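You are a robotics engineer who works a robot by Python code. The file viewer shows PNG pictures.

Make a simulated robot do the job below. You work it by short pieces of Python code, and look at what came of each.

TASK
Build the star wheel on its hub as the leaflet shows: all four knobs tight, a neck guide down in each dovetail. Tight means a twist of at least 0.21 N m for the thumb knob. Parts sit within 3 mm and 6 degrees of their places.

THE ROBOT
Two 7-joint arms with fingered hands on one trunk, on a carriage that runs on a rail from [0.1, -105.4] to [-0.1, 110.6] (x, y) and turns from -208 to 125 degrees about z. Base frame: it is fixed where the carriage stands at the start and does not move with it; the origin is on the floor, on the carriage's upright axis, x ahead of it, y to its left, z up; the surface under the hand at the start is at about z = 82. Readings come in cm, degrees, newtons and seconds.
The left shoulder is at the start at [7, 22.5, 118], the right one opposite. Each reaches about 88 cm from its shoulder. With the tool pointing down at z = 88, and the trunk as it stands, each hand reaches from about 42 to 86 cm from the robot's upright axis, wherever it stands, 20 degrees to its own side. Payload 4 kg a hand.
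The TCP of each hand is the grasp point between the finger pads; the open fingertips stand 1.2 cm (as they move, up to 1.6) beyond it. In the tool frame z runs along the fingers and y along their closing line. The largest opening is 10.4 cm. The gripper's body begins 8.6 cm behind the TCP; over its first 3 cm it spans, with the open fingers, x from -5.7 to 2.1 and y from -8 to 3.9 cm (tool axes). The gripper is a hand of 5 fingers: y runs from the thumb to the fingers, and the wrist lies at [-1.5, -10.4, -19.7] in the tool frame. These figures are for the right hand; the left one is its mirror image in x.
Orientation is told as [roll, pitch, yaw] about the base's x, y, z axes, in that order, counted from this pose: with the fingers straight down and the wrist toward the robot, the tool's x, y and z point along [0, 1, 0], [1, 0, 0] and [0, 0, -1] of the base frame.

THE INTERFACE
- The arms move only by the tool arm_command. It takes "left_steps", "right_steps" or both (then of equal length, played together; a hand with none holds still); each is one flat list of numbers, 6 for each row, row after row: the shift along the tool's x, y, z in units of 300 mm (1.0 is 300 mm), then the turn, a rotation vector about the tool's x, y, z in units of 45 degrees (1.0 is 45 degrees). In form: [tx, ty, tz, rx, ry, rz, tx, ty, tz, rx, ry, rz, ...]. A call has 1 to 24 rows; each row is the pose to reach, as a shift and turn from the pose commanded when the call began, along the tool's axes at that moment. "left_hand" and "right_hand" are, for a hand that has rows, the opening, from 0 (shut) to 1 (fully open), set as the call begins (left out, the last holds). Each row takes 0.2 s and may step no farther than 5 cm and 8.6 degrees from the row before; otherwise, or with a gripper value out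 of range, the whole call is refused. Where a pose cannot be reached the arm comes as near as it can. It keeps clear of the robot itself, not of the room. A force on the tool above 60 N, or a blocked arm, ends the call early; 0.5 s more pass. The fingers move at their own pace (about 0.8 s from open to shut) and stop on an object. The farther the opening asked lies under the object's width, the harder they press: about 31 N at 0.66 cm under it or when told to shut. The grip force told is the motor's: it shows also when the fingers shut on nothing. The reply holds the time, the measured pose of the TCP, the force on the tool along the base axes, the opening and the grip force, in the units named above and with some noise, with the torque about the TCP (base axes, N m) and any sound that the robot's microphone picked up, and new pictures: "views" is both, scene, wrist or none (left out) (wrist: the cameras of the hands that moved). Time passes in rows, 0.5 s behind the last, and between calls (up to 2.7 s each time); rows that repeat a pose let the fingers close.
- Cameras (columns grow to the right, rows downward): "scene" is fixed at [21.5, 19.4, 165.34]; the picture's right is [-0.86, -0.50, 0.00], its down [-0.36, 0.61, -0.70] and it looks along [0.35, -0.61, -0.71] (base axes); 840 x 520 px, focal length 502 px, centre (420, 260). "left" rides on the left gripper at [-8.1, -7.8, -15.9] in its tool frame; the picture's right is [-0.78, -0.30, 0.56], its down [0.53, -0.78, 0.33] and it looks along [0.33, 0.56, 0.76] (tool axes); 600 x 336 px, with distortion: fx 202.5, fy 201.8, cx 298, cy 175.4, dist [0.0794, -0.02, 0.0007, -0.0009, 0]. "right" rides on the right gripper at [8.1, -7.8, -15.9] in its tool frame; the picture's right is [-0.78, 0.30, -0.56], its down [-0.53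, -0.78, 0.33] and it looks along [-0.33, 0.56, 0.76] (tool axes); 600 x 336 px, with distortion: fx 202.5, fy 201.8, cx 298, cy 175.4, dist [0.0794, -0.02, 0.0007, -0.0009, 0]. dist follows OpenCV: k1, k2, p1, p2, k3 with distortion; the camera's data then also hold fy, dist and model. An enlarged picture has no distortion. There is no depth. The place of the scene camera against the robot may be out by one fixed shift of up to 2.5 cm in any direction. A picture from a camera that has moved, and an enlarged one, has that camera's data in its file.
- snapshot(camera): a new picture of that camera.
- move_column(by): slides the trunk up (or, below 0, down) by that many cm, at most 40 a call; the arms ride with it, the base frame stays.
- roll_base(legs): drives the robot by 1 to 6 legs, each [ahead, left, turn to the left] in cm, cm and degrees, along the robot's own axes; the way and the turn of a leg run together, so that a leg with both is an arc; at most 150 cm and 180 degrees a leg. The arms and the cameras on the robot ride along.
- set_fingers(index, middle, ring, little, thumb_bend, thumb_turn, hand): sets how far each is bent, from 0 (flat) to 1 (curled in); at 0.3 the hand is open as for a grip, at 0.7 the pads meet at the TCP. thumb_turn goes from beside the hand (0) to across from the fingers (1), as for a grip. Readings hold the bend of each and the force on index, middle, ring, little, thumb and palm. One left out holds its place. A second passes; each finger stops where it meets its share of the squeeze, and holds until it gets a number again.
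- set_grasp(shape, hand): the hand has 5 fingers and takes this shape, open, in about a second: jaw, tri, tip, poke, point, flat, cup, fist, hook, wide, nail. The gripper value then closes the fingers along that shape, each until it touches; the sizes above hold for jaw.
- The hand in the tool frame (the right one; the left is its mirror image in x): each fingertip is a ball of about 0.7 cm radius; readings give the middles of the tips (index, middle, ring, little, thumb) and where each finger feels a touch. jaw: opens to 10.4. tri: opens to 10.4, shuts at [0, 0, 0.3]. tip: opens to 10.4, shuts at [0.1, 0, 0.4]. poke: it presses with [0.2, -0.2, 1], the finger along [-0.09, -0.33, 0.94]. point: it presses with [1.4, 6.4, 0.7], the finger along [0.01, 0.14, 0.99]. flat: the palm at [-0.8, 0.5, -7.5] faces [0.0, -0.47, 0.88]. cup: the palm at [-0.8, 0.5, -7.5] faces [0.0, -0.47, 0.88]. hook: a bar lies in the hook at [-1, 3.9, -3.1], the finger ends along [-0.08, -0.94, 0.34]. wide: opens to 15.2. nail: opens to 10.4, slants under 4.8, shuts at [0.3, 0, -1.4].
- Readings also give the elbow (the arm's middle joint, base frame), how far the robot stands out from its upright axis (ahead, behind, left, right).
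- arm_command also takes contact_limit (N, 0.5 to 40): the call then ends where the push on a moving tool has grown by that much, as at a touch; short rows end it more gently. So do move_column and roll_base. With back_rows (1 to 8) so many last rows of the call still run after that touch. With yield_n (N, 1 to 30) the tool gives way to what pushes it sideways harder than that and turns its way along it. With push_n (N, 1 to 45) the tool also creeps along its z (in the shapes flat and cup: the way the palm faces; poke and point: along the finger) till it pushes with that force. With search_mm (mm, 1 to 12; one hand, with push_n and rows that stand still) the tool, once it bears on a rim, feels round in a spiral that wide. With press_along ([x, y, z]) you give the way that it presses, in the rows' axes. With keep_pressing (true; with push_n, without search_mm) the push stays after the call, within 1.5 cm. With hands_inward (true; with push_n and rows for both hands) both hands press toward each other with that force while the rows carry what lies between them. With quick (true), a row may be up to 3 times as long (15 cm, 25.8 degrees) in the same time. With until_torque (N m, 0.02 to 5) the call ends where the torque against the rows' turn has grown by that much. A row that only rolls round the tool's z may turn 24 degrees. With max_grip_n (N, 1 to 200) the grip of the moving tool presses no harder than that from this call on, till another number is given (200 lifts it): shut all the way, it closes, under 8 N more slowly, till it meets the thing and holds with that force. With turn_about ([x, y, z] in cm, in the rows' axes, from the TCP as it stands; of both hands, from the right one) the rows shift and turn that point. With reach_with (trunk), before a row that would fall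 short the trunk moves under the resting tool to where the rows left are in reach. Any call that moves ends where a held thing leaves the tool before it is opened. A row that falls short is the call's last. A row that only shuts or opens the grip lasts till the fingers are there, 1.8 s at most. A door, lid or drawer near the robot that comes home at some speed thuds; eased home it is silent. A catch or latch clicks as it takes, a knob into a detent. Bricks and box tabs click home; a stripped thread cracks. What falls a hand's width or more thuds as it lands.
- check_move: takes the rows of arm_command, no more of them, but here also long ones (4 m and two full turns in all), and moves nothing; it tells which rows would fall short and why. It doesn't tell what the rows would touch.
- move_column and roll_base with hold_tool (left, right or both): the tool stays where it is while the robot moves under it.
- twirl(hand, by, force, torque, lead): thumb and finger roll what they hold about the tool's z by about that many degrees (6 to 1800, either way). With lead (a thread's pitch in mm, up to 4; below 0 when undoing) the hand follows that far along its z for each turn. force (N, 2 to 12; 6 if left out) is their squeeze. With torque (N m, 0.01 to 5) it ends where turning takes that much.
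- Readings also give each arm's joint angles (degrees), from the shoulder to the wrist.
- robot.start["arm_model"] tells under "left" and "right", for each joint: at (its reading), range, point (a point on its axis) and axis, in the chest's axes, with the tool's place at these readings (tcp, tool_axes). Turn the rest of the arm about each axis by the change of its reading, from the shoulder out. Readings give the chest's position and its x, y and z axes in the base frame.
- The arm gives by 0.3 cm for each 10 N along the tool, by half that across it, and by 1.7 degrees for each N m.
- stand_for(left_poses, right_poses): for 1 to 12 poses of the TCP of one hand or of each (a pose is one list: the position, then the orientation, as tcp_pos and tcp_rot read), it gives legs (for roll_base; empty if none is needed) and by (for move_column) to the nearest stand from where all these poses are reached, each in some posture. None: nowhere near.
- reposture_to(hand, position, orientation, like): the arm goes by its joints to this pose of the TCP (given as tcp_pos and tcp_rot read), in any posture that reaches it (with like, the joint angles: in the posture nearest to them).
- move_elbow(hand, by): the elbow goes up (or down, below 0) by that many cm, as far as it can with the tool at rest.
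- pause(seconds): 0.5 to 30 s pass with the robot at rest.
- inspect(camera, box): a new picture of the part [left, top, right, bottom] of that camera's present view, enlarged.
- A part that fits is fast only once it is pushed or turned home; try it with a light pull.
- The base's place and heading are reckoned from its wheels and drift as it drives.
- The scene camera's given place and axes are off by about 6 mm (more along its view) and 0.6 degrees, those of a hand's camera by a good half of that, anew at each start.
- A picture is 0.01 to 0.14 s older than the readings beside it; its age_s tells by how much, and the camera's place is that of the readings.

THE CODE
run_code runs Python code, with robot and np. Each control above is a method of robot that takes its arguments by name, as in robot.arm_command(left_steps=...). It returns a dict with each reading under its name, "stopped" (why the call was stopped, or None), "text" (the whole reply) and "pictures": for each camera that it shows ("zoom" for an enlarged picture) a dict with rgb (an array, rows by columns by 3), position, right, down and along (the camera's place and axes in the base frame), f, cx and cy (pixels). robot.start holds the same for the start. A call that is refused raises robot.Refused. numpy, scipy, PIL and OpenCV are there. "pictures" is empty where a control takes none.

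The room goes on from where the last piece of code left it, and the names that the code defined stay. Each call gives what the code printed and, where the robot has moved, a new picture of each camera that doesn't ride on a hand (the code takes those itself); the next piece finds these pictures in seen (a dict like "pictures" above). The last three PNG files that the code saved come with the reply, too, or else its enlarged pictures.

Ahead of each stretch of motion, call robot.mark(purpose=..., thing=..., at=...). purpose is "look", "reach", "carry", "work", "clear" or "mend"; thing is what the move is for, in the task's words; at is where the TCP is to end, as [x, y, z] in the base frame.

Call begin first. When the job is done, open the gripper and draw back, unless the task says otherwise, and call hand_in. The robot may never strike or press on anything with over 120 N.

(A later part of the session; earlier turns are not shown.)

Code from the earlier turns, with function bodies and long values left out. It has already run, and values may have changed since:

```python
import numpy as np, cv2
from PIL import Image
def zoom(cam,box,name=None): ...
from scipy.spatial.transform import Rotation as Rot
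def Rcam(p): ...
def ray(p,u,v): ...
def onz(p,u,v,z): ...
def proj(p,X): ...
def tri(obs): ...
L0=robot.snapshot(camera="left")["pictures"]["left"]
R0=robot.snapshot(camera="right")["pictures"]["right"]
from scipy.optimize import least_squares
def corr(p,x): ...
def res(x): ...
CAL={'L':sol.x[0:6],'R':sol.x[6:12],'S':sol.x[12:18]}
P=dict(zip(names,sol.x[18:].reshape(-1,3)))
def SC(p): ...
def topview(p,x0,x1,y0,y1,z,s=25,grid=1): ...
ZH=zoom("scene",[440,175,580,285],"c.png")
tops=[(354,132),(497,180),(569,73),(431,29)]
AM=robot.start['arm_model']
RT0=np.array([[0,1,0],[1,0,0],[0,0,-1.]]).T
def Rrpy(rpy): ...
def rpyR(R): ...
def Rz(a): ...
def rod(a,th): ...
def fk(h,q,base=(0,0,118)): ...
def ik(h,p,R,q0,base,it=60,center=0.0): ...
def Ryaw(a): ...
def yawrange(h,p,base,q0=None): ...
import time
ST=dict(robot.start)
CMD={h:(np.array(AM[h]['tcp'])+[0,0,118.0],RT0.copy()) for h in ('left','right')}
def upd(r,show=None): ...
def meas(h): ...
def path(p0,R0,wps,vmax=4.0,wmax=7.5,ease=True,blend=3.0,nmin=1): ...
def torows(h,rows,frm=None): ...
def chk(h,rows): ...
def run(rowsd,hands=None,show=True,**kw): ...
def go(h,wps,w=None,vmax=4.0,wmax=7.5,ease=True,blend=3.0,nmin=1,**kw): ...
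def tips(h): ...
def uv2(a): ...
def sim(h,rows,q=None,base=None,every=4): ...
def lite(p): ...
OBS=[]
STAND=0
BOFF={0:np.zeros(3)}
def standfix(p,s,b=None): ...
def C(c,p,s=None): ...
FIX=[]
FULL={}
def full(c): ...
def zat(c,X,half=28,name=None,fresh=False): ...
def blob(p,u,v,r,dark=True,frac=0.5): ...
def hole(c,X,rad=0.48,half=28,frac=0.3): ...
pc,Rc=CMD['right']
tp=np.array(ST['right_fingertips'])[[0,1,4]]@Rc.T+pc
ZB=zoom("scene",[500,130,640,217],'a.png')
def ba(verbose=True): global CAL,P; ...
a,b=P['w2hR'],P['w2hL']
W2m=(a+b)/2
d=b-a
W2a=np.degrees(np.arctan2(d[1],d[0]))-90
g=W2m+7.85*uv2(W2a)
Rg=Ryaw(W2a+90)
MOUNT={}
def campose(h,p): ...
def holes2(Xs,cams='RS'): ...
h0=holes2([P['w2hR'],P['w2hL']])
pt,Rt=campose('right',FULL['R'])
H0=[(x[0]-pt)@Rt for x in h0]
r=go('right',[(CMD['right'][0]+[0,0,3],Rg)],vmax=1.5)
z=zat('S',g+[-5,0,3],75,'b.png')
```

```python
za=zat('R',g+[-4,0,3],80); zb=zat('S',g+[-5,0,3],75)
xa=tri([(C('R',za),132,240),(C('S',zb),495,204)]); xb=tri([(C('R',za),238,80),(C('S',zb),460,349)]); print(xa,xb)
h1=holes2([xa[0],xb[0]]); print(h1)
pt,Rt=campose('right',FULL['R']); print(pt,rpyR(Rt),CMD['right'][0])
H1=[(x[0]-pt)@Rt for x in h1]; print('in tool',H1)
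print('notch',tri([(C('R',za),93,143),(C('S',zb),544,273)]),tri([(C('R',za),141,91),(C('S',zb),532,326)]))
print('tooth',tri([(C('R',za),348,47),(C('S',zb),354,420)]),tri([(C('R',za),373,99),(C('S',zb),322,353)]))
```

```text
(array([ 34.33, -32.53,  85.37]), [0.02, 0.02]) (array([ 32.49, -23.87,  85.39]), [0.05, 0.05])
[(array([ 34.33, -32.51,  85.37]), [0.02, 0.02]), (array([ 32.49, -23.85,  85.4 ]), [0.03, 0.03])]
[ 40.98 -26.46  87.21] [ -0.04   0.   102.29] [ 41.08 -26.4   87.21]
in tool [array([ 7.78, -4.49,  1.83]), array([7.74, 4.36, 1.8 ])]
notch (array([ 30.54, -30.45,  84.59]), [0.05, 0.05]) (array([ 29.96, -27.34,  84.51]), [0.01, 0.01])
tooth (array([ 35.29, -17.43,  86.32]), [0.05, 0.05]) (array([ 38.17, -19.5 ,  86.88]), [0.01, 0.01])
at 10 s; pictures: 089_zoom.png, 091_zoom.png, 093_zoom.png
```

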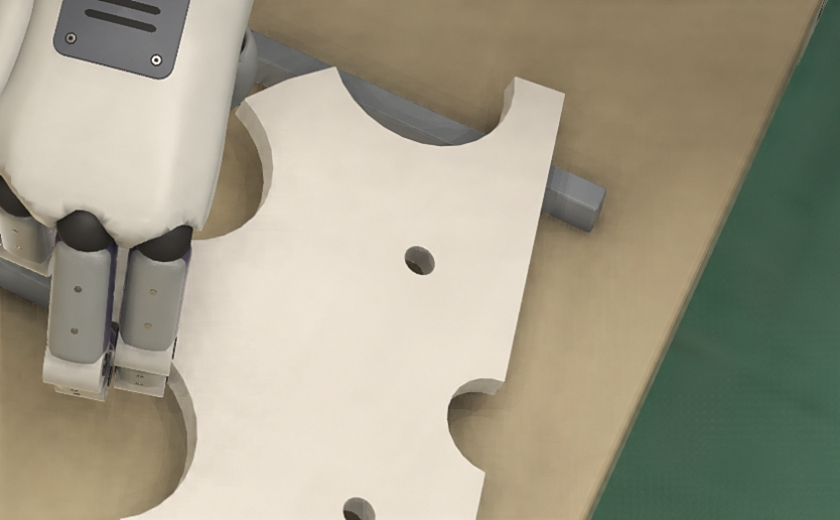

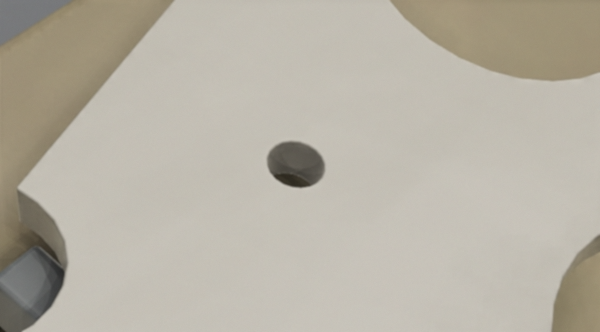

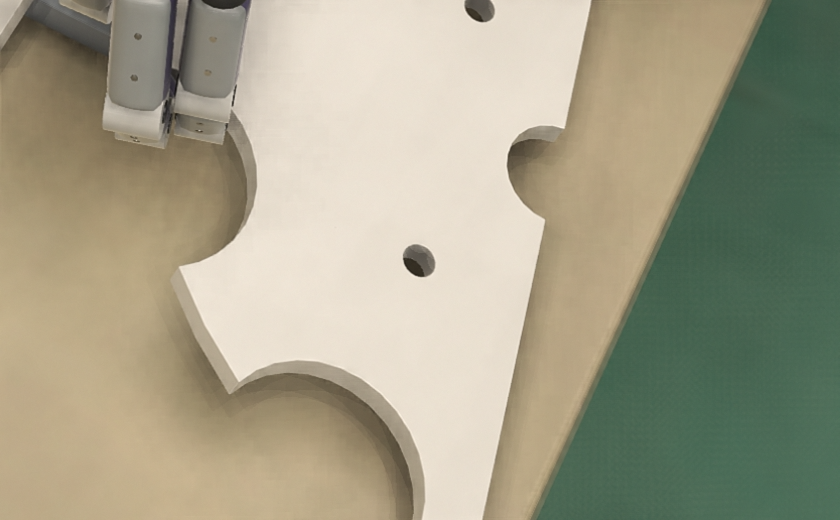

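```python
def Rt_(R,ax,a): return R@Rot.from_euler(ax,a,degrees=True).as_matrix()
R2=Rt_(Rg,'y',13.3); print(R2@np.array([7.76,0,1.82]))
r=go('right',[(CMD['right'][0]+[0,0,0.5],R2)],vmax=1.5,wmax=5)
print(ST['right_fingertips'],ST['right_touch'])
full('R'); pt,Rt=campose('right',FULL['R'])
h2=holes2([pt+Rt@x for x in H1]); print(h2)
print(pt,rpyR(Rt),CMD['right'][0])
H2=[(x[0]-pt)@Rt for x in h2]; print('in tool',H2)
z=zat('R',pt,40,'a.png')
z=zat('S',pt+[-4,0,0],60,'b.png')
```

```text
[-7.78 -1.72  0.01]
t=11.4 stop=None right: pos [41.02, -26.42, 87.78] rot [13.4, -0.1, 102.4] F [-0.3, -1.1, -1.7] T [0.03, -0.12, 0.02] w 2.83 g 31.2 ff [13.0, 16.7, 0.1, 0.1, 29.2, 0.0]
   q [32.5, 50.6, -29.9, 99.9, 98.9, -101.7, -61.7] elbow [20.4, -48.16, 100.08] chest [-0.11, -0.04, 118.05]
  EXTRA: ["right joints allow a turn about the tool's z of: [210.0, -130.0]"]
[[0.8, 2.31, 0.4], [-0.86, 2.12, 0.33], [-2.59, -0.45, -6.61], [-3.75, -0.55, -7.11], [0.09, -2.47, 0.28]] [[0.82, 1.87, 0.43], [-0.68, 1.73, 0.27], None, None, [0.11, -1.99, 0.31]]
[(array([ 34.17, -32.46,  87.68]), [0.02, 0.02]), (array([ 32.3 , -23.8 ,  87.71]), [0.03, 0.03])]
[ 41.02 -26.36  87.78] [ 13.28  -0.13 102.4 ] [ 41.08 -26.4   87.71]
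in tool [array([ 7.77, -4.49,  1.92]), array([7.74, 4.37, 1.9 ])]
at 11 s; pictures: scene, a.png, b.png
```

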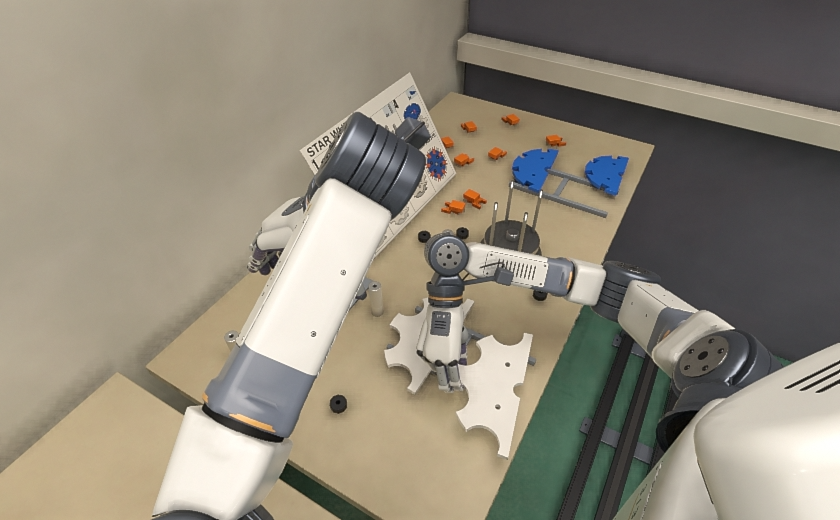

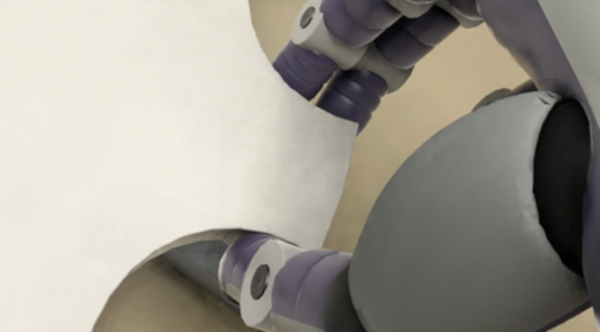

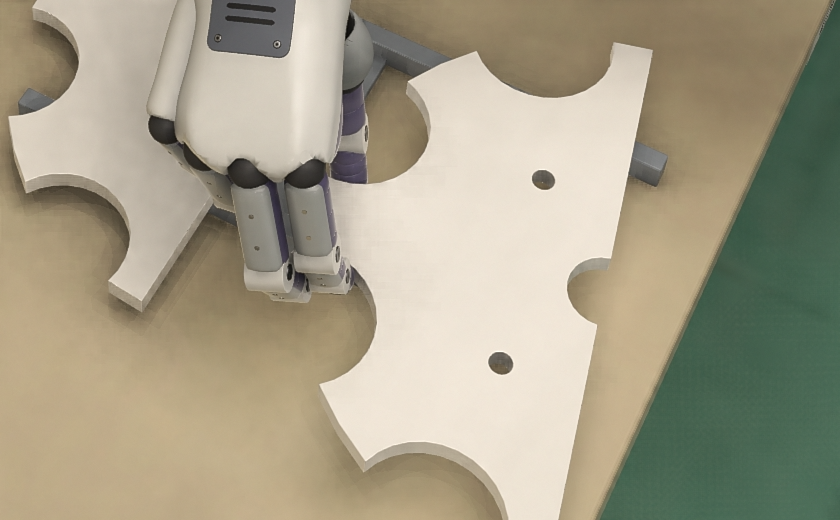

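```python
r=upd(robot.pause(seconds=2.0),'right')
full('R'); pt,Rt=campose('right',FULL['R'])
h3=holes2([pt+Rt@x for x in H2]); print(h3)
print(pt,rpyR(Rt),CMD['right'][0])
H3=[(x[0]-pt)@Rt for x in h3]; print('in tool',np.round(H3,3).tolist(),np.round(H2,3).tolist())
print(ST['right_fingertips'],ST['right_touch'])
z=zat('R',pt,40,'a.png')
```

```text
t=13.4 stop=None right: pos [41.02, -26.41, 87.78] rot [13.4, -0.1, 102.4] F [0.0, -0.7, -1.5] T [-0.02, -0.12, 0.0] w 2.83 g 30.9 ff [12.9, 16.7, 0.0, 0.1, 29.3, 0.0]
   q [32.5, 50.6, -29.8, 99.9, 98.9, -101.7, -61.7] elbow [20.4, -48.16, 100.08] chest [-0.1, -0.04, 118.05]
[(array([ 34.17, -32.45,  87.7 ]), [0.02, 0.02]), (array([ 32.3 , -23.79,  87.75]), [0.02, 0.02])]
[ 41.03 -26.35  87.77] [ 13.26  -0.18 102.39] [ 41.08 -26.4   87.71]
in tool [[7.785, -4.489, 1.895], [7.756, 4.371, 1.868]] [[7.772, -4.488, 1.918], [7.744, 4.373, 1.902]]
[[0.8, 2.31, 0.4], [-0.86, 2.12, 0.33], [-2.59, -0.45, -6.61], [-3.75, -0.55, -7.11], [0.09, -2.47, 0.28]] [[0.84, 1.91, 0.39], [-0.67, 1.68, 0.32], None, None, [0.16, -1.98, 0.25]]
at 13 s; pictures: scene, a.png
```

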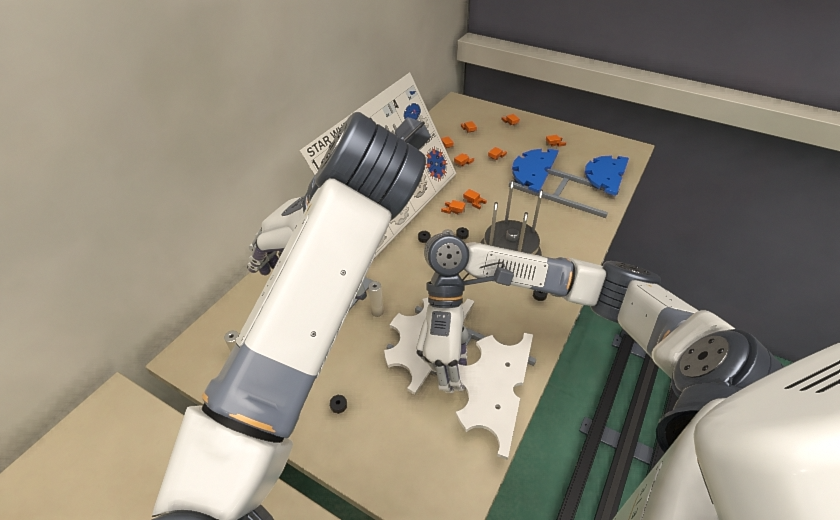

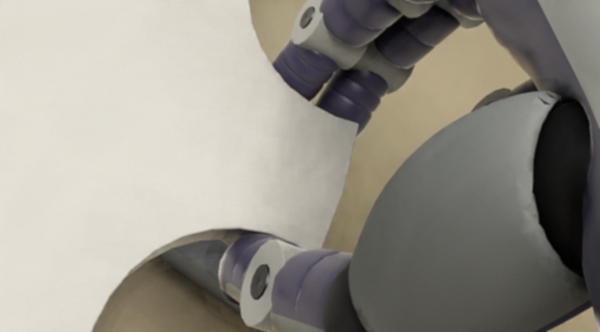

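```python
def rods_now():
    zr=(P['rod1'][2]+P['rod2'][2])/2
    return np.array([onz(C('S',ZH),*t,zr) for t in tops])
RODS=rods_now(); print(RODS,P['rod1'],P['rod2'])
def mj(s): s=np.clip(s,0,1); return s**3*(10-15*s+6*s*s)
def ss(s): s=np.clip(s,0,1); return s*s*(3-2*s)
Hm=np.mean(H3,0); tilt=np.degrees(np.arctan2(Hm[2],Hm[0])); print(Hm,tilt)
Rend=Rt_(Ryaw(-90),'y',tilt)
tgt=(RODS[1]+RODS[2])/2+[0,0,2.6]
pend=tgt-Rend@Hm; print(pend)
p0=CMD['right'][0]; n=24
v=np.ones(n); v[0]=0.6; v[-1]=0.45; v[-2]=0.85; sa=np.cumsum(v)/v.sum()
rows=[]
for i in range(n):
    s=(i+1)/n; p=p0+(pend-p0)*ss((s-0.08)/0.92); p[2]=p0[2]+(pend[2]-p0[2])*ss(s/0.62)
    rows.append((p,Rt_(Ryaw(102.45+(-90-102.45)*sa[i]),'y',13.3+(tilt-13.3)*s)))
print(chk('right',rows+[(pend-[0,0,13],Rend)][:0]))
print(robot.check_move(right_steps=torows('right',rows[2::3]+[(pend-[0,0,7],Rend),(pend-[0,0,14],Rend)]))['text'])
for p,R in rows[::3]:
    print(p,[(p+R@np.array([11.2,s*12.5,2.7])).round(1) for s in(-1,1)])
```

```text
[[ 50.34 -60.87  99.  ]
 [ 43.52 -60.89  99.  ]
 [ 43.47 -69.69  99.  ]
 [ 50.32 -69.71  99.  ]] [ 50.38 -61.04  98.95] [ 43.47 -60.83  99.06]
[ 7.77 -0.06  1.88] 13.611684249857102
[ 35.5  -65.35 101.6 ]
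right hand would fall short: row 22, 23, 24 (row 22: joint 6, 7 at its end (1 is at the shoulder); short by 0.4 cm and 112.0 degrees; another posture of the arm reaches the last pose; with reach_with the robot looks for a place from which the rows are in reach)
right fingertips at the last pose, as now bent (base frame): [[36.4, -67.6, 101.4], [34.8, -67.4, 101.1], [31.5, -64.9, 107.4], [30.2, -64.8, 107.6], [35.7, -62.8, 101.3]]
right hand would fall short: row 8, 9, 10 (row 8: joint 6, 7 at its end (1 is at the shoulder); short by 0.7 cm and 104.0 degrees; another posture of the arm reaches the last pose; with reach_with the robot looks for a place from which the rows are in reach)
right fingertips at the last pose, as now bent (base frame): [[36.4, -67.6, 87.4], [34.8, -67.4, 87.1], [31.5, -64.9, 93.4], [30.2, -64.8, 93.6], [35.7, -62.8, 87.3]]
[ 41.08 -26.4   87.89] [array([ 31.3, -40.3,  87.8]), array([ 28. , -15.5,  87.8])]
[ 40.94 -27.37  90.18] [array([ 26.1, -35.7,  90.1]), array([ 33.8, -11.9,  90.1])]
[ 40.33 -31.63  94.04] [array([ 23.4, -32.9,  94. ]), array([ 40.4, -14.6,  94. ])]
[ 39.39 -38.23  98.1 ] [array([ 23.5, -32.2,  98.1]), array([ 46.7, -22.9,  98.1])]
[ 38.28 -45.98 100.99] [array([ 26.5, -33.7, 101. ]), array([ 51.4, -35.2, 101. ])]
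[ 37.17 -53.71 101.6 ] [array([ 31.7, -37.6, 101.6]), array([ 53.7, -49.6, 101.6])]
[ 36.23 -60.26 101.6 ] [array([ 38.2, -43.4, 101.6]), array([ 52.9, -63.6, 101.6])]
[ 35.63 -64.45 101.6 ] [array([ 44.6, -50. , 101.6]), array([ 49.3, -74.5, 101.6])]
at 13 s; pictures: scene
```

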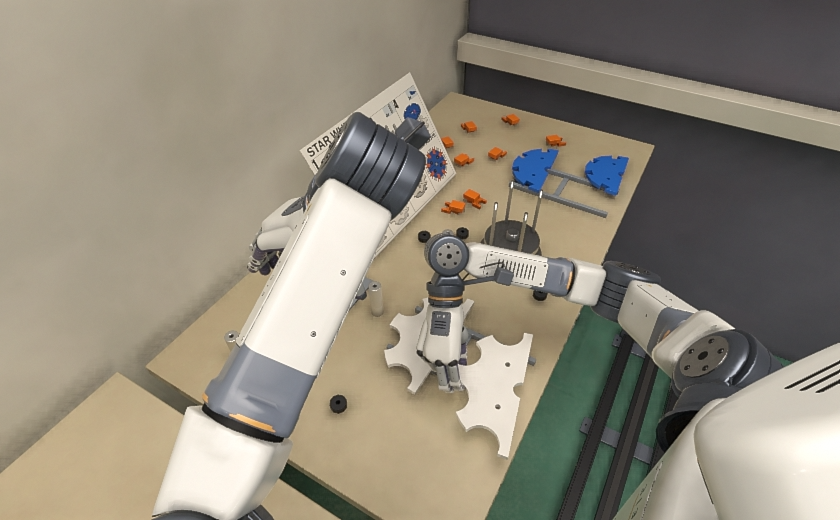

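```python
def torows(h,rows,frm=None):
    p0,R0=frm or CMD[h]; f=[]; prev=np.zeros(3)
    for p,R in rows:
        rv=np.degrees(Rot.from_matrix(R0.T@R).as_rotvec()); m=np.linalg.norm(rv)
        if m>1e-6:
            alt=rv/m*(m-360)
            if np.linalg.norm(alt-prev)<np.linalg.norm(rv-prev): rv=alt
        prev=rv; f+=list(R0.T@(p-p0)/30)+list(rv/45)
    return [float(x) for x in f]
print(np.array(torows('right',rows)).reshape(-1,6)[-5:])
print(chk('right',rows))
print(robot.check_move(right_steps=torows('right',rows[2::3]+[(pend-[0,0,7],Rend),(pend-[0,0,14],Rend)]))['text'])
sim('right',rows+[(pend-[0,0,7],Rend),(pend-[0,0,14],Rend)]);
```

```text
[[ 0.52 -1.12 -0.35 -0.85  0.    3.56]
 [ 0.53 -1.17 -0.35 -0.89  0.    3.74]
 [ 0.55 -1.2  -0.35 -0.94 -0.    3.92]
 [ 0.55 -1.22 -0.35 -0.98 -0.    4.08]
 [ 0.56 -1.23 -0.34 -1.   -0.    4.16]]
every row is in reach
right fingertips at the last pose, as now bent (base frame): [[36.4, -67.6, 101.4], [34.8, -67.4, 101.1], [31.5, -64.9, 107.4], [30.2, -64.8, 107.6], [35.7, -62.8, 101.3]]
every row is in reach
right fingertips at the last pose, as now bent (base frame): [[36.4, -67.6, 87.4], [34.8, -67.4, 87.1], [31.5, -64.9, 93.4], [30.2, -64.8, 93.6], [35.7, -62.8, 87.3]]
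0 [ 41.08 -26.4   87.89] [13.  0. 97.] e0.00 [ 34.  55. -34. 101. 102. -95. -59.] elb [ 20. -50. 102.]
4 [ 40.78 -28.46  91.36] [13.  0. 64.] e0.00 [ 26.  75. -31. 113. 107. -68. -35.] elb [ 13. -55. 110.]
8 [ 39.73 -35.84  96.81] [13.  0. 30.] e0.00 [ 27. 106. -41. 121. 121. -38. -20.] elb [  5. -56. 126.]
12 [ 38.28 -45.98 100.99] [13.  0. -3.] e0.01 [ 49. 118. -60. 122. 109. -35.  11.] elb [ -3. -53. 128.]
16 [ 36.83 -56.09 101.6 ] [ 14.   0. -37.] e0.01 [ 52. 123. -66. 119.  84. -38.  52.] elb [ -6. -52. 129.]
20 [ 35.78 -63.39 101.6 ] [ 14.   0. -71.] e0.01 [ 53. 119. -65. 116.  65. -56.  90.] elb [ -5. -53. 128.]
24 [ 35.5  -65.35  94.6 ] [ 14.   0. -90.] e0.01 [ 48. 111. -69. 113.  53. -64. 117.] elb [ -0. -55. 125.]
25 [ 35.5  -65.35  87.6 ] [ 14.   0. -90.] e0.01 [ 45. 105. -77. 110.  44. -59. 126.] elb [  2. -56. 123.]
at 13 s; pictures: scene
```

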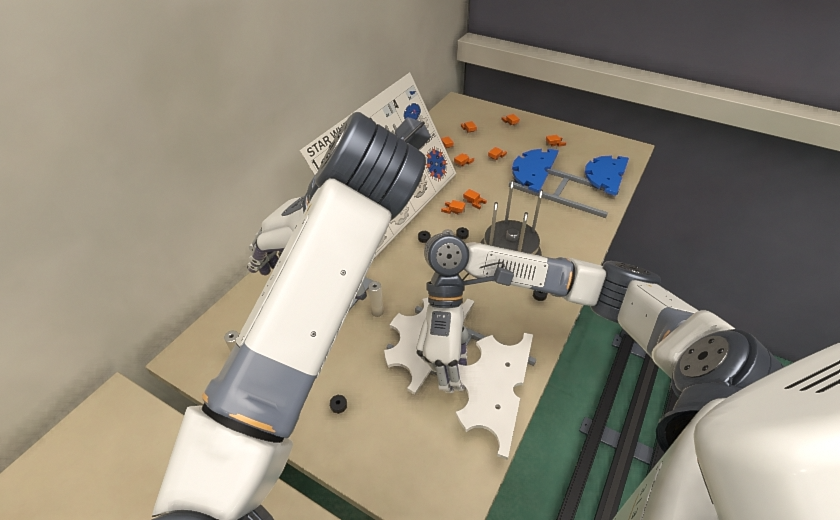

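```python
rows=[(p+np.array([0,0,0.7*ss((i+1)/24/0.62)]),R) for i,(p,R) in enumerate(rows)]
r=run({'right':rows})
print(ST['right_fingertips'],ST['right_touch'])
p=full('R'); pt,Rt=campose('right',p); print(pt,rpyR(Rt),CMD['right'][0])
Image.fromarray(p['rgb']).resize((1200,672),Image.LANCZOS).save("a.png")
ZR6=zat('R',np.array([47,-65.3,100]),60,'b.png')
ZS6=zat('S',np.array([45,-65.3,100]),50,'c.png')
```

```text
t=18.7 stop=None right: pos [35.38, -65.51, 102.39] rot [13.4, 0.0, -89.9] F [0.1, -0.6, -1.2] T [0.01, 0.1, 0.01] w 2.67 g 31.0 ff [14.3, 15.5, 0.1, 0.1, 29.4, 0.0]
   q [-28.2, 63.6, 55.4, 113.5, 37.3, -104.3, 80.4] elbow [1.48, -53.41, 105.48] chest [-0.09, -0.06, 118.08]
  EXTRA: ["right joints allow a turn about the tool's z of: [40.0, -240.0]"]
[[0.82, 2.17, 0.4], [-0.9, 2.1, 0.34], [-2.59, -0.45, -6.61], [-3.75, -0.55, -7.11], [-0.01, -2.42, 0.29]] [[0.99, 1.9, 0.39], [-0.87, 1.7, 0.36], None, None, [-0.04, -1.99, 0.32]]
[ 35.41 -65.45 102.55] [ 13.3   -0.1  -89.89] [ 35.5  -65.35 102.3 ]
at 19 s; pictures: scene, a.png, b.png, c.png
```

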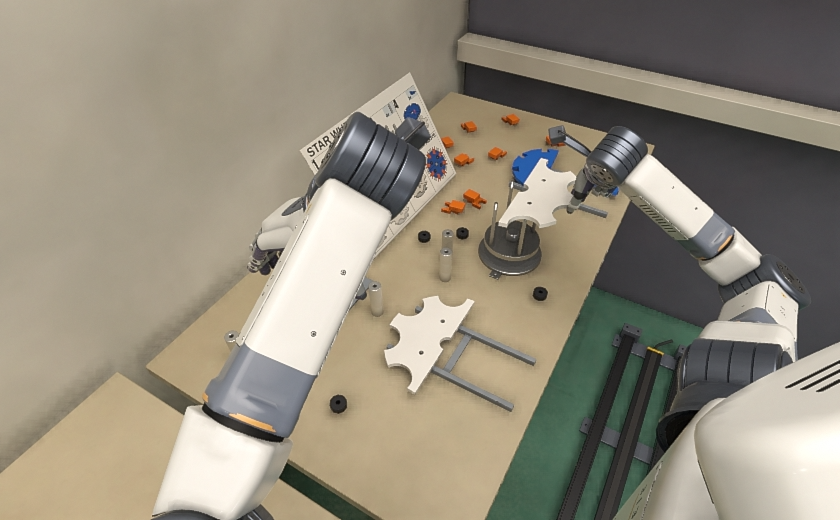

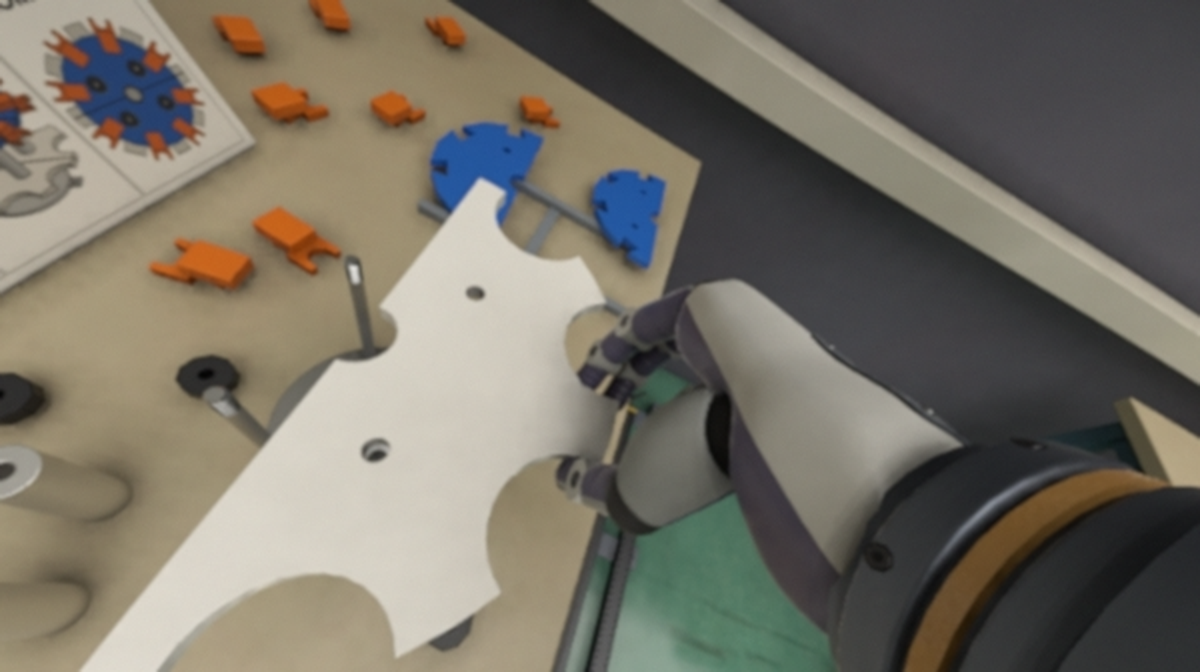

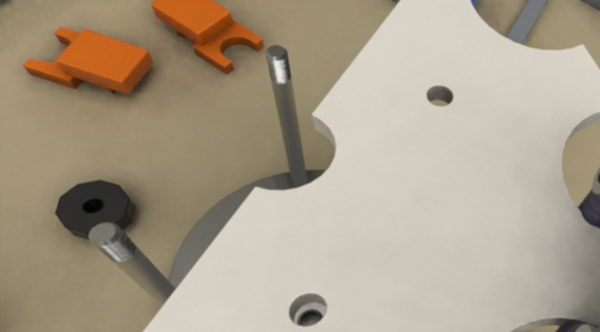

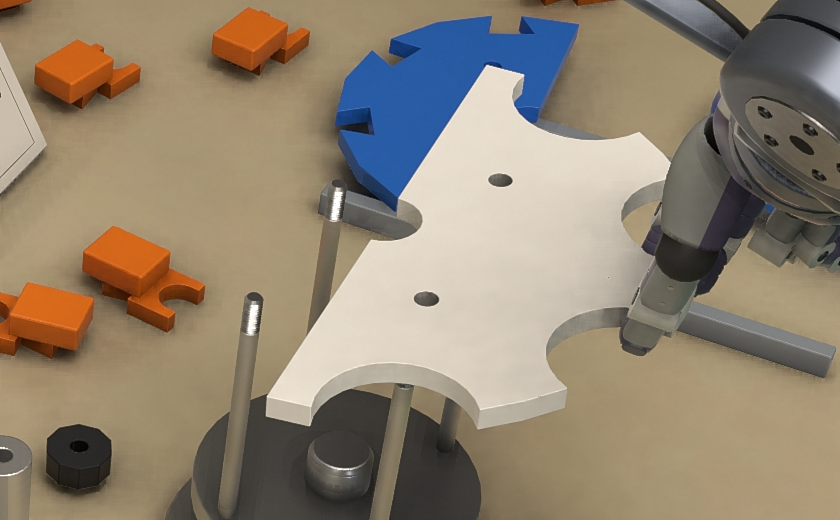

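```python
def crop(z,c,X,r=40,k=4,marks=None):
    q=C(c,z); u,v=proj(q,X)[0]; u0,v0=int(round(u))-r,int(round(v))-r
    M=np.array([[k,0,-k*u0+(k-1)/2],[0,k,-k*v0+(k-1)/2]],float)
    im=cv2.warpAffine(z['rgb'],M,(2*r*k,2*r*k),flags=cv2.INTER_CUBIC)
    if marks is not None:
        for pl in marks:
            uv=proj(q,pl); uv=(uv-[u0,v0])*k+(k-1)/2
            if len(uv)==1: cv2.drawMarker(im,tuple(int(round(x)) for x in uv[0]),(255,0,0),cv2.MARKER_CROSS,8,1)
            else: cv2.polylines(im,[np.round(uv*16).astype(np.int32)],False,(255,0,0),1,cv2.LINE_AA,4)
    for t in range(0,2*r,10):
        cv2.putText(im,str(u0+t),(t*k,10),0,0.3,(0,255,255),1); cv2.line(im,(t*k+k//2,12),(t*k+k//2,17),(0,255,255))
        if t: cv2.putText(im,str(v0+t),(0,t*k+5),0,0.3,(0,255,255),1); cv2.line(im,(22,t*k+k//2),(27,t*k+k//2),(0,255,255))
    return im
def circ(X,r,n=40,R=None):
    a=np.linspace(0,2*np.pi,n); c=np.stack([r*np.cos(a),r*np.sin(a),0*a],1)
    return (c if R is None else c@R.T)+X
def sheet(ims,name,cols=4):
    h,w=ims[0].shape[:2]; rows=int(np.ceil(len(ims)/cols)); o=np.zeros((rows*h,cols*w,3),np.uint8)
    for i,im in enumerate(ims): o[i//cols*h:i//cols*h+h,i%cols*w:i%cols*w+w]=im
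    Image.fromarray(o).save(name)
ZRa=zat('R',RODS[0]); ZRb=zat('R',RODS[3]); ZSa=zat('S',np.array([47,-65.3,99]),43)
xa=tri([(C('R',ZR6),308,309),(C('S',ZS6),426,299)]); xb=tri([(C('R',ZR6),440,96),(C('S',ZS6),500,180)]); print(xa,xb)
ZRc=zat('R',xa[0]); ZRd=zat('R',xb[0])
ims=[crop(ZRa,'R',RODS[0],marks=[circ(RODS[0],0.3)]),crop(ZRb,'R',RODS[3],marks=[circ(RODS[3],0.3)]),crop(ZSa,'S',RODS[0],marks=[circ(RODS[0],0.3)]),crop(ZSa,'S',RODS[3],marks=[circ(RODS[3],0.3)]),
 crop(ZRc,'R',xa[0],50,3,marks=[circ(xa[0],0.48)]),crop(ZRd,'R',xb[0],50,3,marks=[circ(xb[0],0.48)]),crop(ZSa,'S',xa[0],marks=[circ(xa[0],0.48)]),crop(ZSa,'S',xb[0],marks=[circ(xb[0],0.48)])]
ims=[cv2.copyMakeBorder(i,0,320-i.shape[0],0,320-i.shape[1],0) for i in ims]
sheet(ims,'a.png')
```

```text
(array([ 43.31, -60.79, 101.83]), [0.05, 0.05]) (array([ 43.58, -69.88, 101.59]), [0.05, 0.05])
at 19 s; pictures: a.png
```

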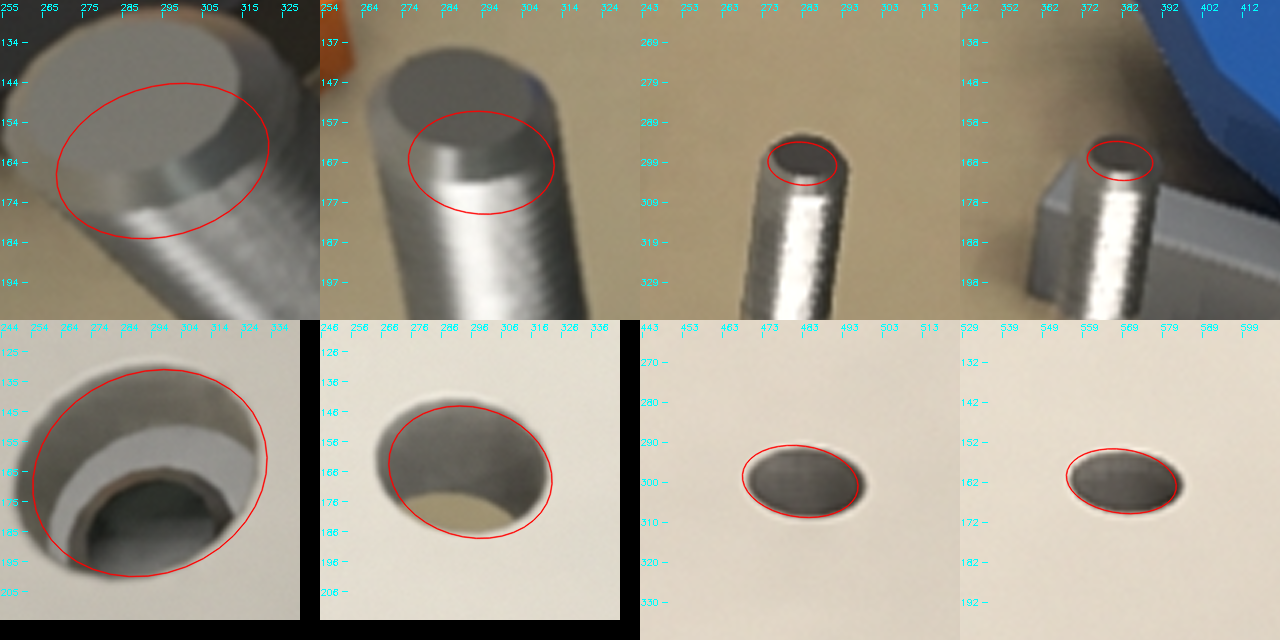

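```python
OBS[:]=[o for o in OBS if o[2] not in('rod1','rod2')]
OBS+= [('R',lite(ZRa),'rod1',286.3,146.6,1.0,0),('R',lite(ZRb),'rod4',289.1,150.6,1.0,0),('S',lite(ZSa),'rod1',283.4,296.9,0.6,0),('S',lite(ZSa),'rod4',381.9,165.9,0.6,0)]
zz={}
for n in ('kB','kC','spD'):
    zz[n]=zat('R',P[n])
B1h=[onz(C('S',ZB),203,268,84.4),onz(C('S',ZB),253,169,84.4)]
ZRe=zat('R',np.array([45,-103,84]),40,'b.png')
ims=[crop(ZH,'S',X+[0,0,0.1],20,8) for X in RODS]+[crop(zz[n],'R',P[n],40,4,marks=[circ(P[n],0.4)]) for n in zz]
sheet(ims,'a.png')
for z,c,X in((ZRc,'R',xa[0]),(ZRd,'R',xb[0]),(ZSa,'S',xa[0]),(ZSa,'S',xb[0])):
    q=C(c,z); u,v=proj(q,X)[0]; print(c,blob(z,u,v,0.48*z['f']/np.linalg.norm(X-q['position']),frac=0.35))
```

```text
R (288.87811279296875, 165.54666137695312, array([68.97, 84.92]))
R (292.95684814453125, 164.4420623779297, array([44.15, 58.41]))
S (484.2144775390625, 300.3743896484375, array([17.72, 29.71]))
S (570.310302734375, 162.3151397705078, array([15.78, 28.44]))
at 19 s; pictures: b.png, a.png
```

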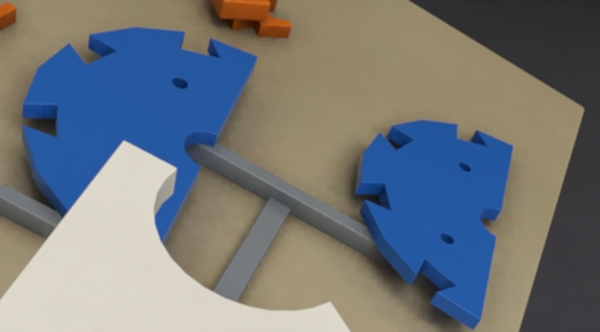

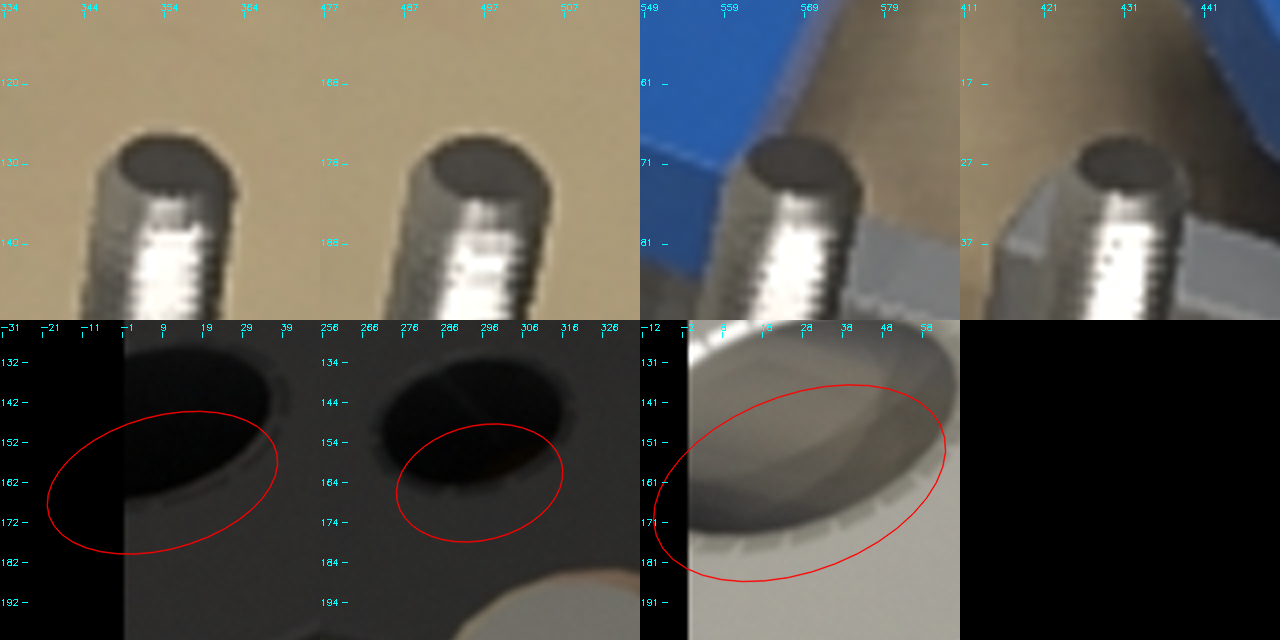

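```python
from scipy.sparse import lil_matrix
PFIX={}
def pkey(c,p): return (c,)+tuple(np.round(p['position'],2))
def C(c,p,s=None):
    q=corr(p,CAL[c])
    if c=='S': return q
    if pkey(c,p) in PFIX: q=corr(q,PFIX[pkey(c,p)])
    return standfix(q,STAND if s is None else s)
def ba(verbose=True):
    global CAL,P
    cnt={}
    for o in OBS: cnt[o[2]]=cnt.get(o[2],0)+1
    nm=[n for n in cnt if cnt[n]>1]; ix={n:i for i,n in enumerate(nm)}
    obs=[o for o in OBS if o[2] in ix]; ss_=sorted(s for s in BOFF if s)
    X0=np.array([tri([(C(o[0],o[1],o[6]),o[3],o[4]) for o in obs if o[2]==n])[0] for n in nm])
    pk=list(dict.fromkeys(pkey(o[0],o[1]) for o in obs if o[0]!='S')); pi={k:i for i,k in enumerate(pk)}
    k1=18+3*len(ss_); k0=k1+6*len(pk); pr=np.array([.22,.22,.5,.22,.22,.22])
    # normalised rays
    def nrm(p,u,v):
        o,d=ray(p,u,v); c=np.linalg.solve(Rcam(p),d); return c[:2]/c[2]
    N=np.array([nrm(o[1],o[3],o[4]) for o in obs]); W=np.array([o[1]['f']/o[5] for o in obs]); I=np.array([ix[o[2]] for o in obs])
    groups={}
    for j,o in enumerate(obs): groups.setdefault((o[0],o[6] if o[0]!='S' else 0,pkey(o[0],o[1])),[]).append(j)
    def res(x):
        cs={'L':x[0:6],'R':x[6:12],'S':x[12:18]}; bo={0:np.zeros(3)}; bo.update({s:x[18+3*i:21+3*i] for i,s in enumerate(ss_)}); X=x[k0:].reshape(-1,3); r=np.zeros((len(obs),2))
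        for gk,js in groups.items():
            q=corr(obs[js[0]][1],cs[gk[0]])
            if gk[0]!='S': q=standfix(corr(q,x[k1+6*pi[gk[2]]:][:6]),gk[1],bo[gk[1]])
            c=(X[I[js]]-q['position'])@Rcam(q); r[js]=(c[:,:2]/c[:,2:]-N[js])*W[js,None]
        r=[r.ravel()]
        for c,p,Xk,u,v,sg in FIX:
            r.append((proj(corr(p,cs[c]),Xk)[0]-[u,v])/(sg*p['f']/np.linalg.norm(Xk-p['position'])))
        r+=[x[0:6]/pr,x[6:12]/pr,x[12:15]/1.3,x[15:18]/0.4,x[18:k1]/1.5,x[k1:k0]/0.07]
        return np.concatenate(r)
    x0=np.r_[CAL['L'],CAL['R'],CAL['S'],np.array([BOFF[s] for s in ss_]).ravel(),np.array([PFIX.get(k,np.zeros(6)) for k in pk]).ravel(),X0.ravel()]
    sol=least_squares(res,x0,loss='soft_l1',f_scale=2,max_nfev=25)
    CAL={'L':sol.x[0:6],'R':sol.x[6:12],'S':sol.x[12:18]}
    for i,s in enumerate(ss_): BOFF[s]=sol.x[18+3*i:21+3*i]
    for k,i in pi.items(): PFIX[k]=sol.x[k1+6*i:][:6]
    P=dict(zip(nm,sol.x[k0:].reshape(-1,3)))
    if verbose:
        print(CAL,BOFF,'rms',np.std(sol.fun).round(2))
        for k in pk[-3:]: print('  pose',np.array(k[1:]),PFIX[k])
        for o,e in zip(obs,sol.fun[:2*len(obs)].reshape(-1,2)):
            if np.abs(e).max()>2.5: print('  big',o[0],o[2],o[6],e)
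def add(c,z,n,u,v,s=1.0): OBS.append((c,lite(z),n,float(u),float(v),s,STAND))
tops=[(354.0,129.8),(496.5,177.9),(567.8,70.8),(431.0,26.8)]
add('S',ZH,'rod1',*tops[0],0.5); add('S',ZH,'rod4',*tops[3],0.5)
add('R',zz['kC'],'kC',293.6,149.4)
for n,a,b in [('b1hF',(180,83),(253,169)),('b2hF',(465,167),(682,204)),('b2hN',(447,239),(649,291)),('b1cF',(257,57),(352,121)),('b2cF',(513,146),(773,166))]:
    add('R',ZRe,n,*a); add('S',ZB,n,*b)
add('R',ZRc,'m1a',289.6,165.6); add('R',ZRd,'m1b',293,164.4); add('S',ZSa,'m1a',484.2,300.4,0.5); add('S',ZSa,'m1b',570.3,162.3,0.5)
t=time.time(); ba(); print(time.time()-t)
for n in ('rod1','rod4','m1a','m1b','b1hF','b2hF','b2hN','b1cF','b2cF','kC','hL','hR'): print(n,P[n])
RODS=np.array([onz(C('S',ZH),*t,(P['rod1'][2]+P['rod4'][2])/2) for t in tops]); print(RODS, np.linalg.norm(P['m1a']-P['m1b']),np.linalg.norm(P['rod1']-P['rod4']))
```

```text
{'L': array([-0.06, -0.02, -0.15, -0.04, -0.04, -0.1 ]), 'R': array([-0.03, -0.06, -0.77,  0.  ,  0.19, -0.01]), 'S': array([-0.33, -1.18, -0.52, -0.17, -0.29,  0.3 ])} {0: array([0., 0., 0.])} rms 0.4
  pose [ 30.56 -39.35 138.59] [-0.01 -0.04 -0.01  0.03  0.01  0.01]
  pose [ 34.91 -36.06 105.43] [-0.03  0.02 -0.03 -0.01 -0.02  0.  ]
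  pose [ 39.69 -57.5  119.88] [-0.    0.03  0.01 -0.02  0.01 -0.01]
2.5532338619232178
rod1 [ 50.41 -60.9   99.29]
rod4 [ 50.4  -69.74  99.28]
m1a [ 43.26 -60.61 102.18]
m1b [ 43.51 -69.49 102.09]
b1hF [  53.3  -102.93   84.84]
b2hF [  34.95 -111.68   83.84]
b2hN [  34.31 -102.99   84.52]
b1cF [  50.38 -108.29   85.41]
b2cF [  32.07 -118.06   83.2 ]
kC [ 59.36 -64.7   84.  ]
hL [ 50.39 -28.97  84.38]
hR [ 50.4  -37.79  84.38]
[[ 50.42 -60.91  99.29]
 [ 43.62 -60.93  99.29]
 [ 43.63 -69.73  99.29]
 [ 50.42 -69.77  99.29]] 8.880029146384263 8.838721654353618
at 19 s; pictures: none, as the robot has not moved
```

```python
def rigid(h,pivot,dR,newpivot):
    p,R=CMD[h]; return np.array(newpivot)+dR@(p-pivot), dR@R
mid=(P['m1a']+P['m1b'])/2; tg=(RODS[1]+RODS[2])/2
dR=Rz(-1.55)@Rot.from_euler('y',-2.4,degrees=True).as_matrix()@Rot.from_euler('x',-0.5,degrees=True).as_matrix()
pa,Ra=rigid('right',mid,dR,tg+[0,0,1.3]); print(pa,rpyR(Ra))
rows=path(*CMD['right'],[(pa,Ra)],vmax=1.0,wmax=2)+[(pa-[0,0,d],Ra) for d in (0.2,0.45,0.7,1.0,1.3,1.7,2.0)]
r=run({'right':rows},contact_limit=3)
print(ST['right_fingertips'],ST['right_touch'])
p=full('R'); pt,Rt=campose('right',p); print(pt,rpyR(Rt),CMD['right'][0])
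ZR6=zat('R',np.array([45,-65.3,99]),60,'b.png')
ZS6=zat('S',np.array([45,-65.3,99]),43,'c.png')
```

```text
[ 35.74 -65.42 100.43] [ 16.01  -0.5  -91.57]
t=21.6 stop=None right: pos [35.63, -65.39, 98.27] rot [16.1, -0.5, -91.5] F [2.0, -0.2, -2.6] T [-0.07, 0.08, -0.01] w 2.6 g 30.6 ff [13.9, 16.0, 0.0, 0.0, 29.4, 0.1]
   q [-29.7, 59.1, 51.7, 114.7, 33.0, -98.3, 84.5] elbow [0.14, -52.82, 103.37] chest [-0.11, -0.03, 118.0]
  EXTRA: ["right joints allow a turn about the tool's z of: [90.0, -240.0]"]
[[0.88, 2.31, 0.37], [-1.1, 2.17, 0.41], [-2.59, -0.45, -6.61], [-3.75, -0.55, -7.11], [-0.04, -2.37, 0.27]] [[0.95, 1.87, 0.46], [-0.96, 1.68, 0.37], None, None, [-0.12, -2.0, 0.32]]
[ 35.59 -65.46  98.26] [ 16.07  -0.57 -91.55] [ 35.74 -65.42  98.43]
at 22 s; pictures: scene, b.png, c.png
```

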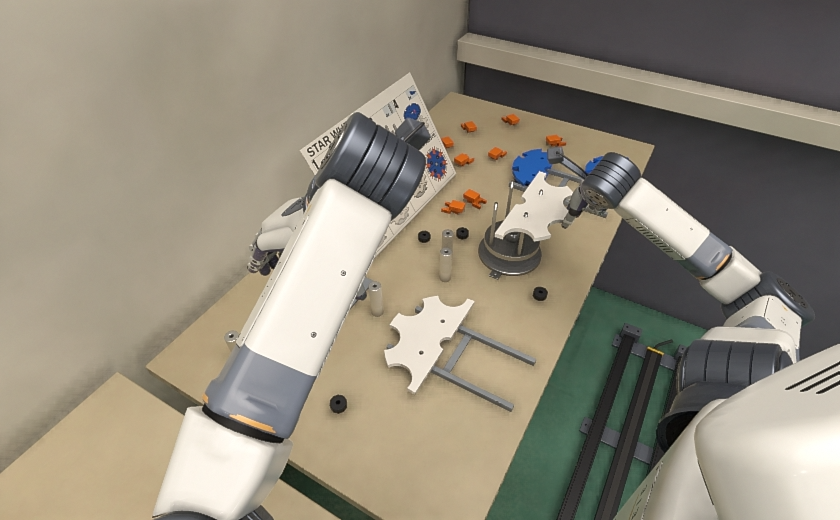

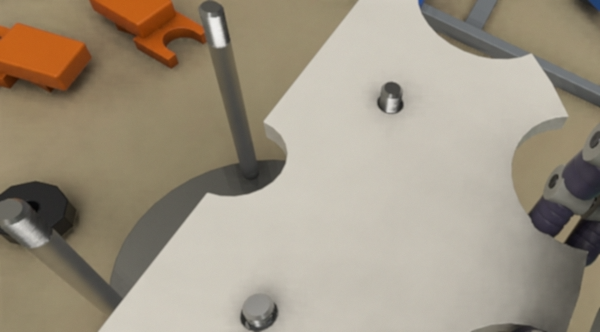

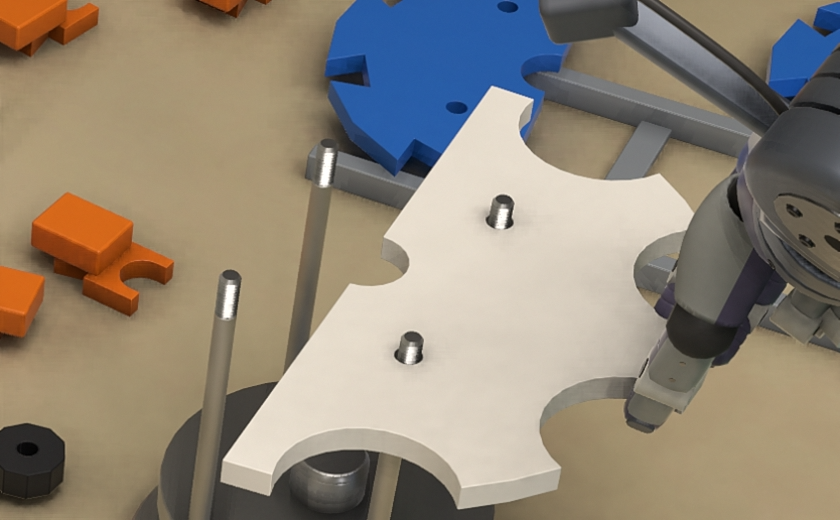

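```python
pa=CMD['right'][0]+[0.15,0,0]; Ra=CMD['right'][1]
r=go('right',[(pa-[0,0,1],Ra),(np.r_[pa[:2],87.85],Ra)],vmax=1.5,contact_limit=5)
print(ST['right_fingertips'],ST['right_touch'])
p=full('R'); pt,Rt=campose('right',p); print(pt,rpyR(Rt),CMD['right'][0])
ZR6=zat('R',np.array([43,-65.3,88]),80,'b.png')
ZS6=zat('S',np.array([43,-65.3,90]),50,'c.png')
```

```text
t=24.4 stop=stopped in row 6 (right hand): the force on the tool changed by as much as was asked; the commanded pose now lies on the row's line, as far along as the tool got right: pos [35.81, -65.45, 93.58] rot [16.0, -0.5, -91.7] F [-2.9, -0.3, -0.2] T [-0.02, 0.06, -0.01] w 2.6 g 31.5 ff [14.4, 16.2, 0.1, 0.0, 29.3, 0.0]
   q [-31.1, 55.9, 46.5, 113.7, 29.1, -92.5, 87.1] elbow [-1.01, -51.65, 101.83] chest [-0.03, 0.04, 117.98]
  EXTRA: ["right joints allow a turn about the tool's z of: [90.0, -240.0]", "stopped in row 6 (right hand): the force on the tool changed by as much as was asked; the commanded pose now lies on the row's line, as far along as the tool got"]
[[0.94, 2.31, 0.36], [-0.97, 2.06, 0.4], [-2.59, -0.45, -6.61], [-3.75, -0.55, -7.11], [-0.04, -2.37, 0.27]] [[0.9, 1.86, 0.34], [-0.88, 1.67, 0.4], None, None, [-0.15, -1.98, 0.28]]
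[ 35.67 -65.5   93.55] [ 15.95  -0.63 -91.73] [ 35.81 -65.45  93.58]
at 24 s; pictures: scene, b.png, c.png
```

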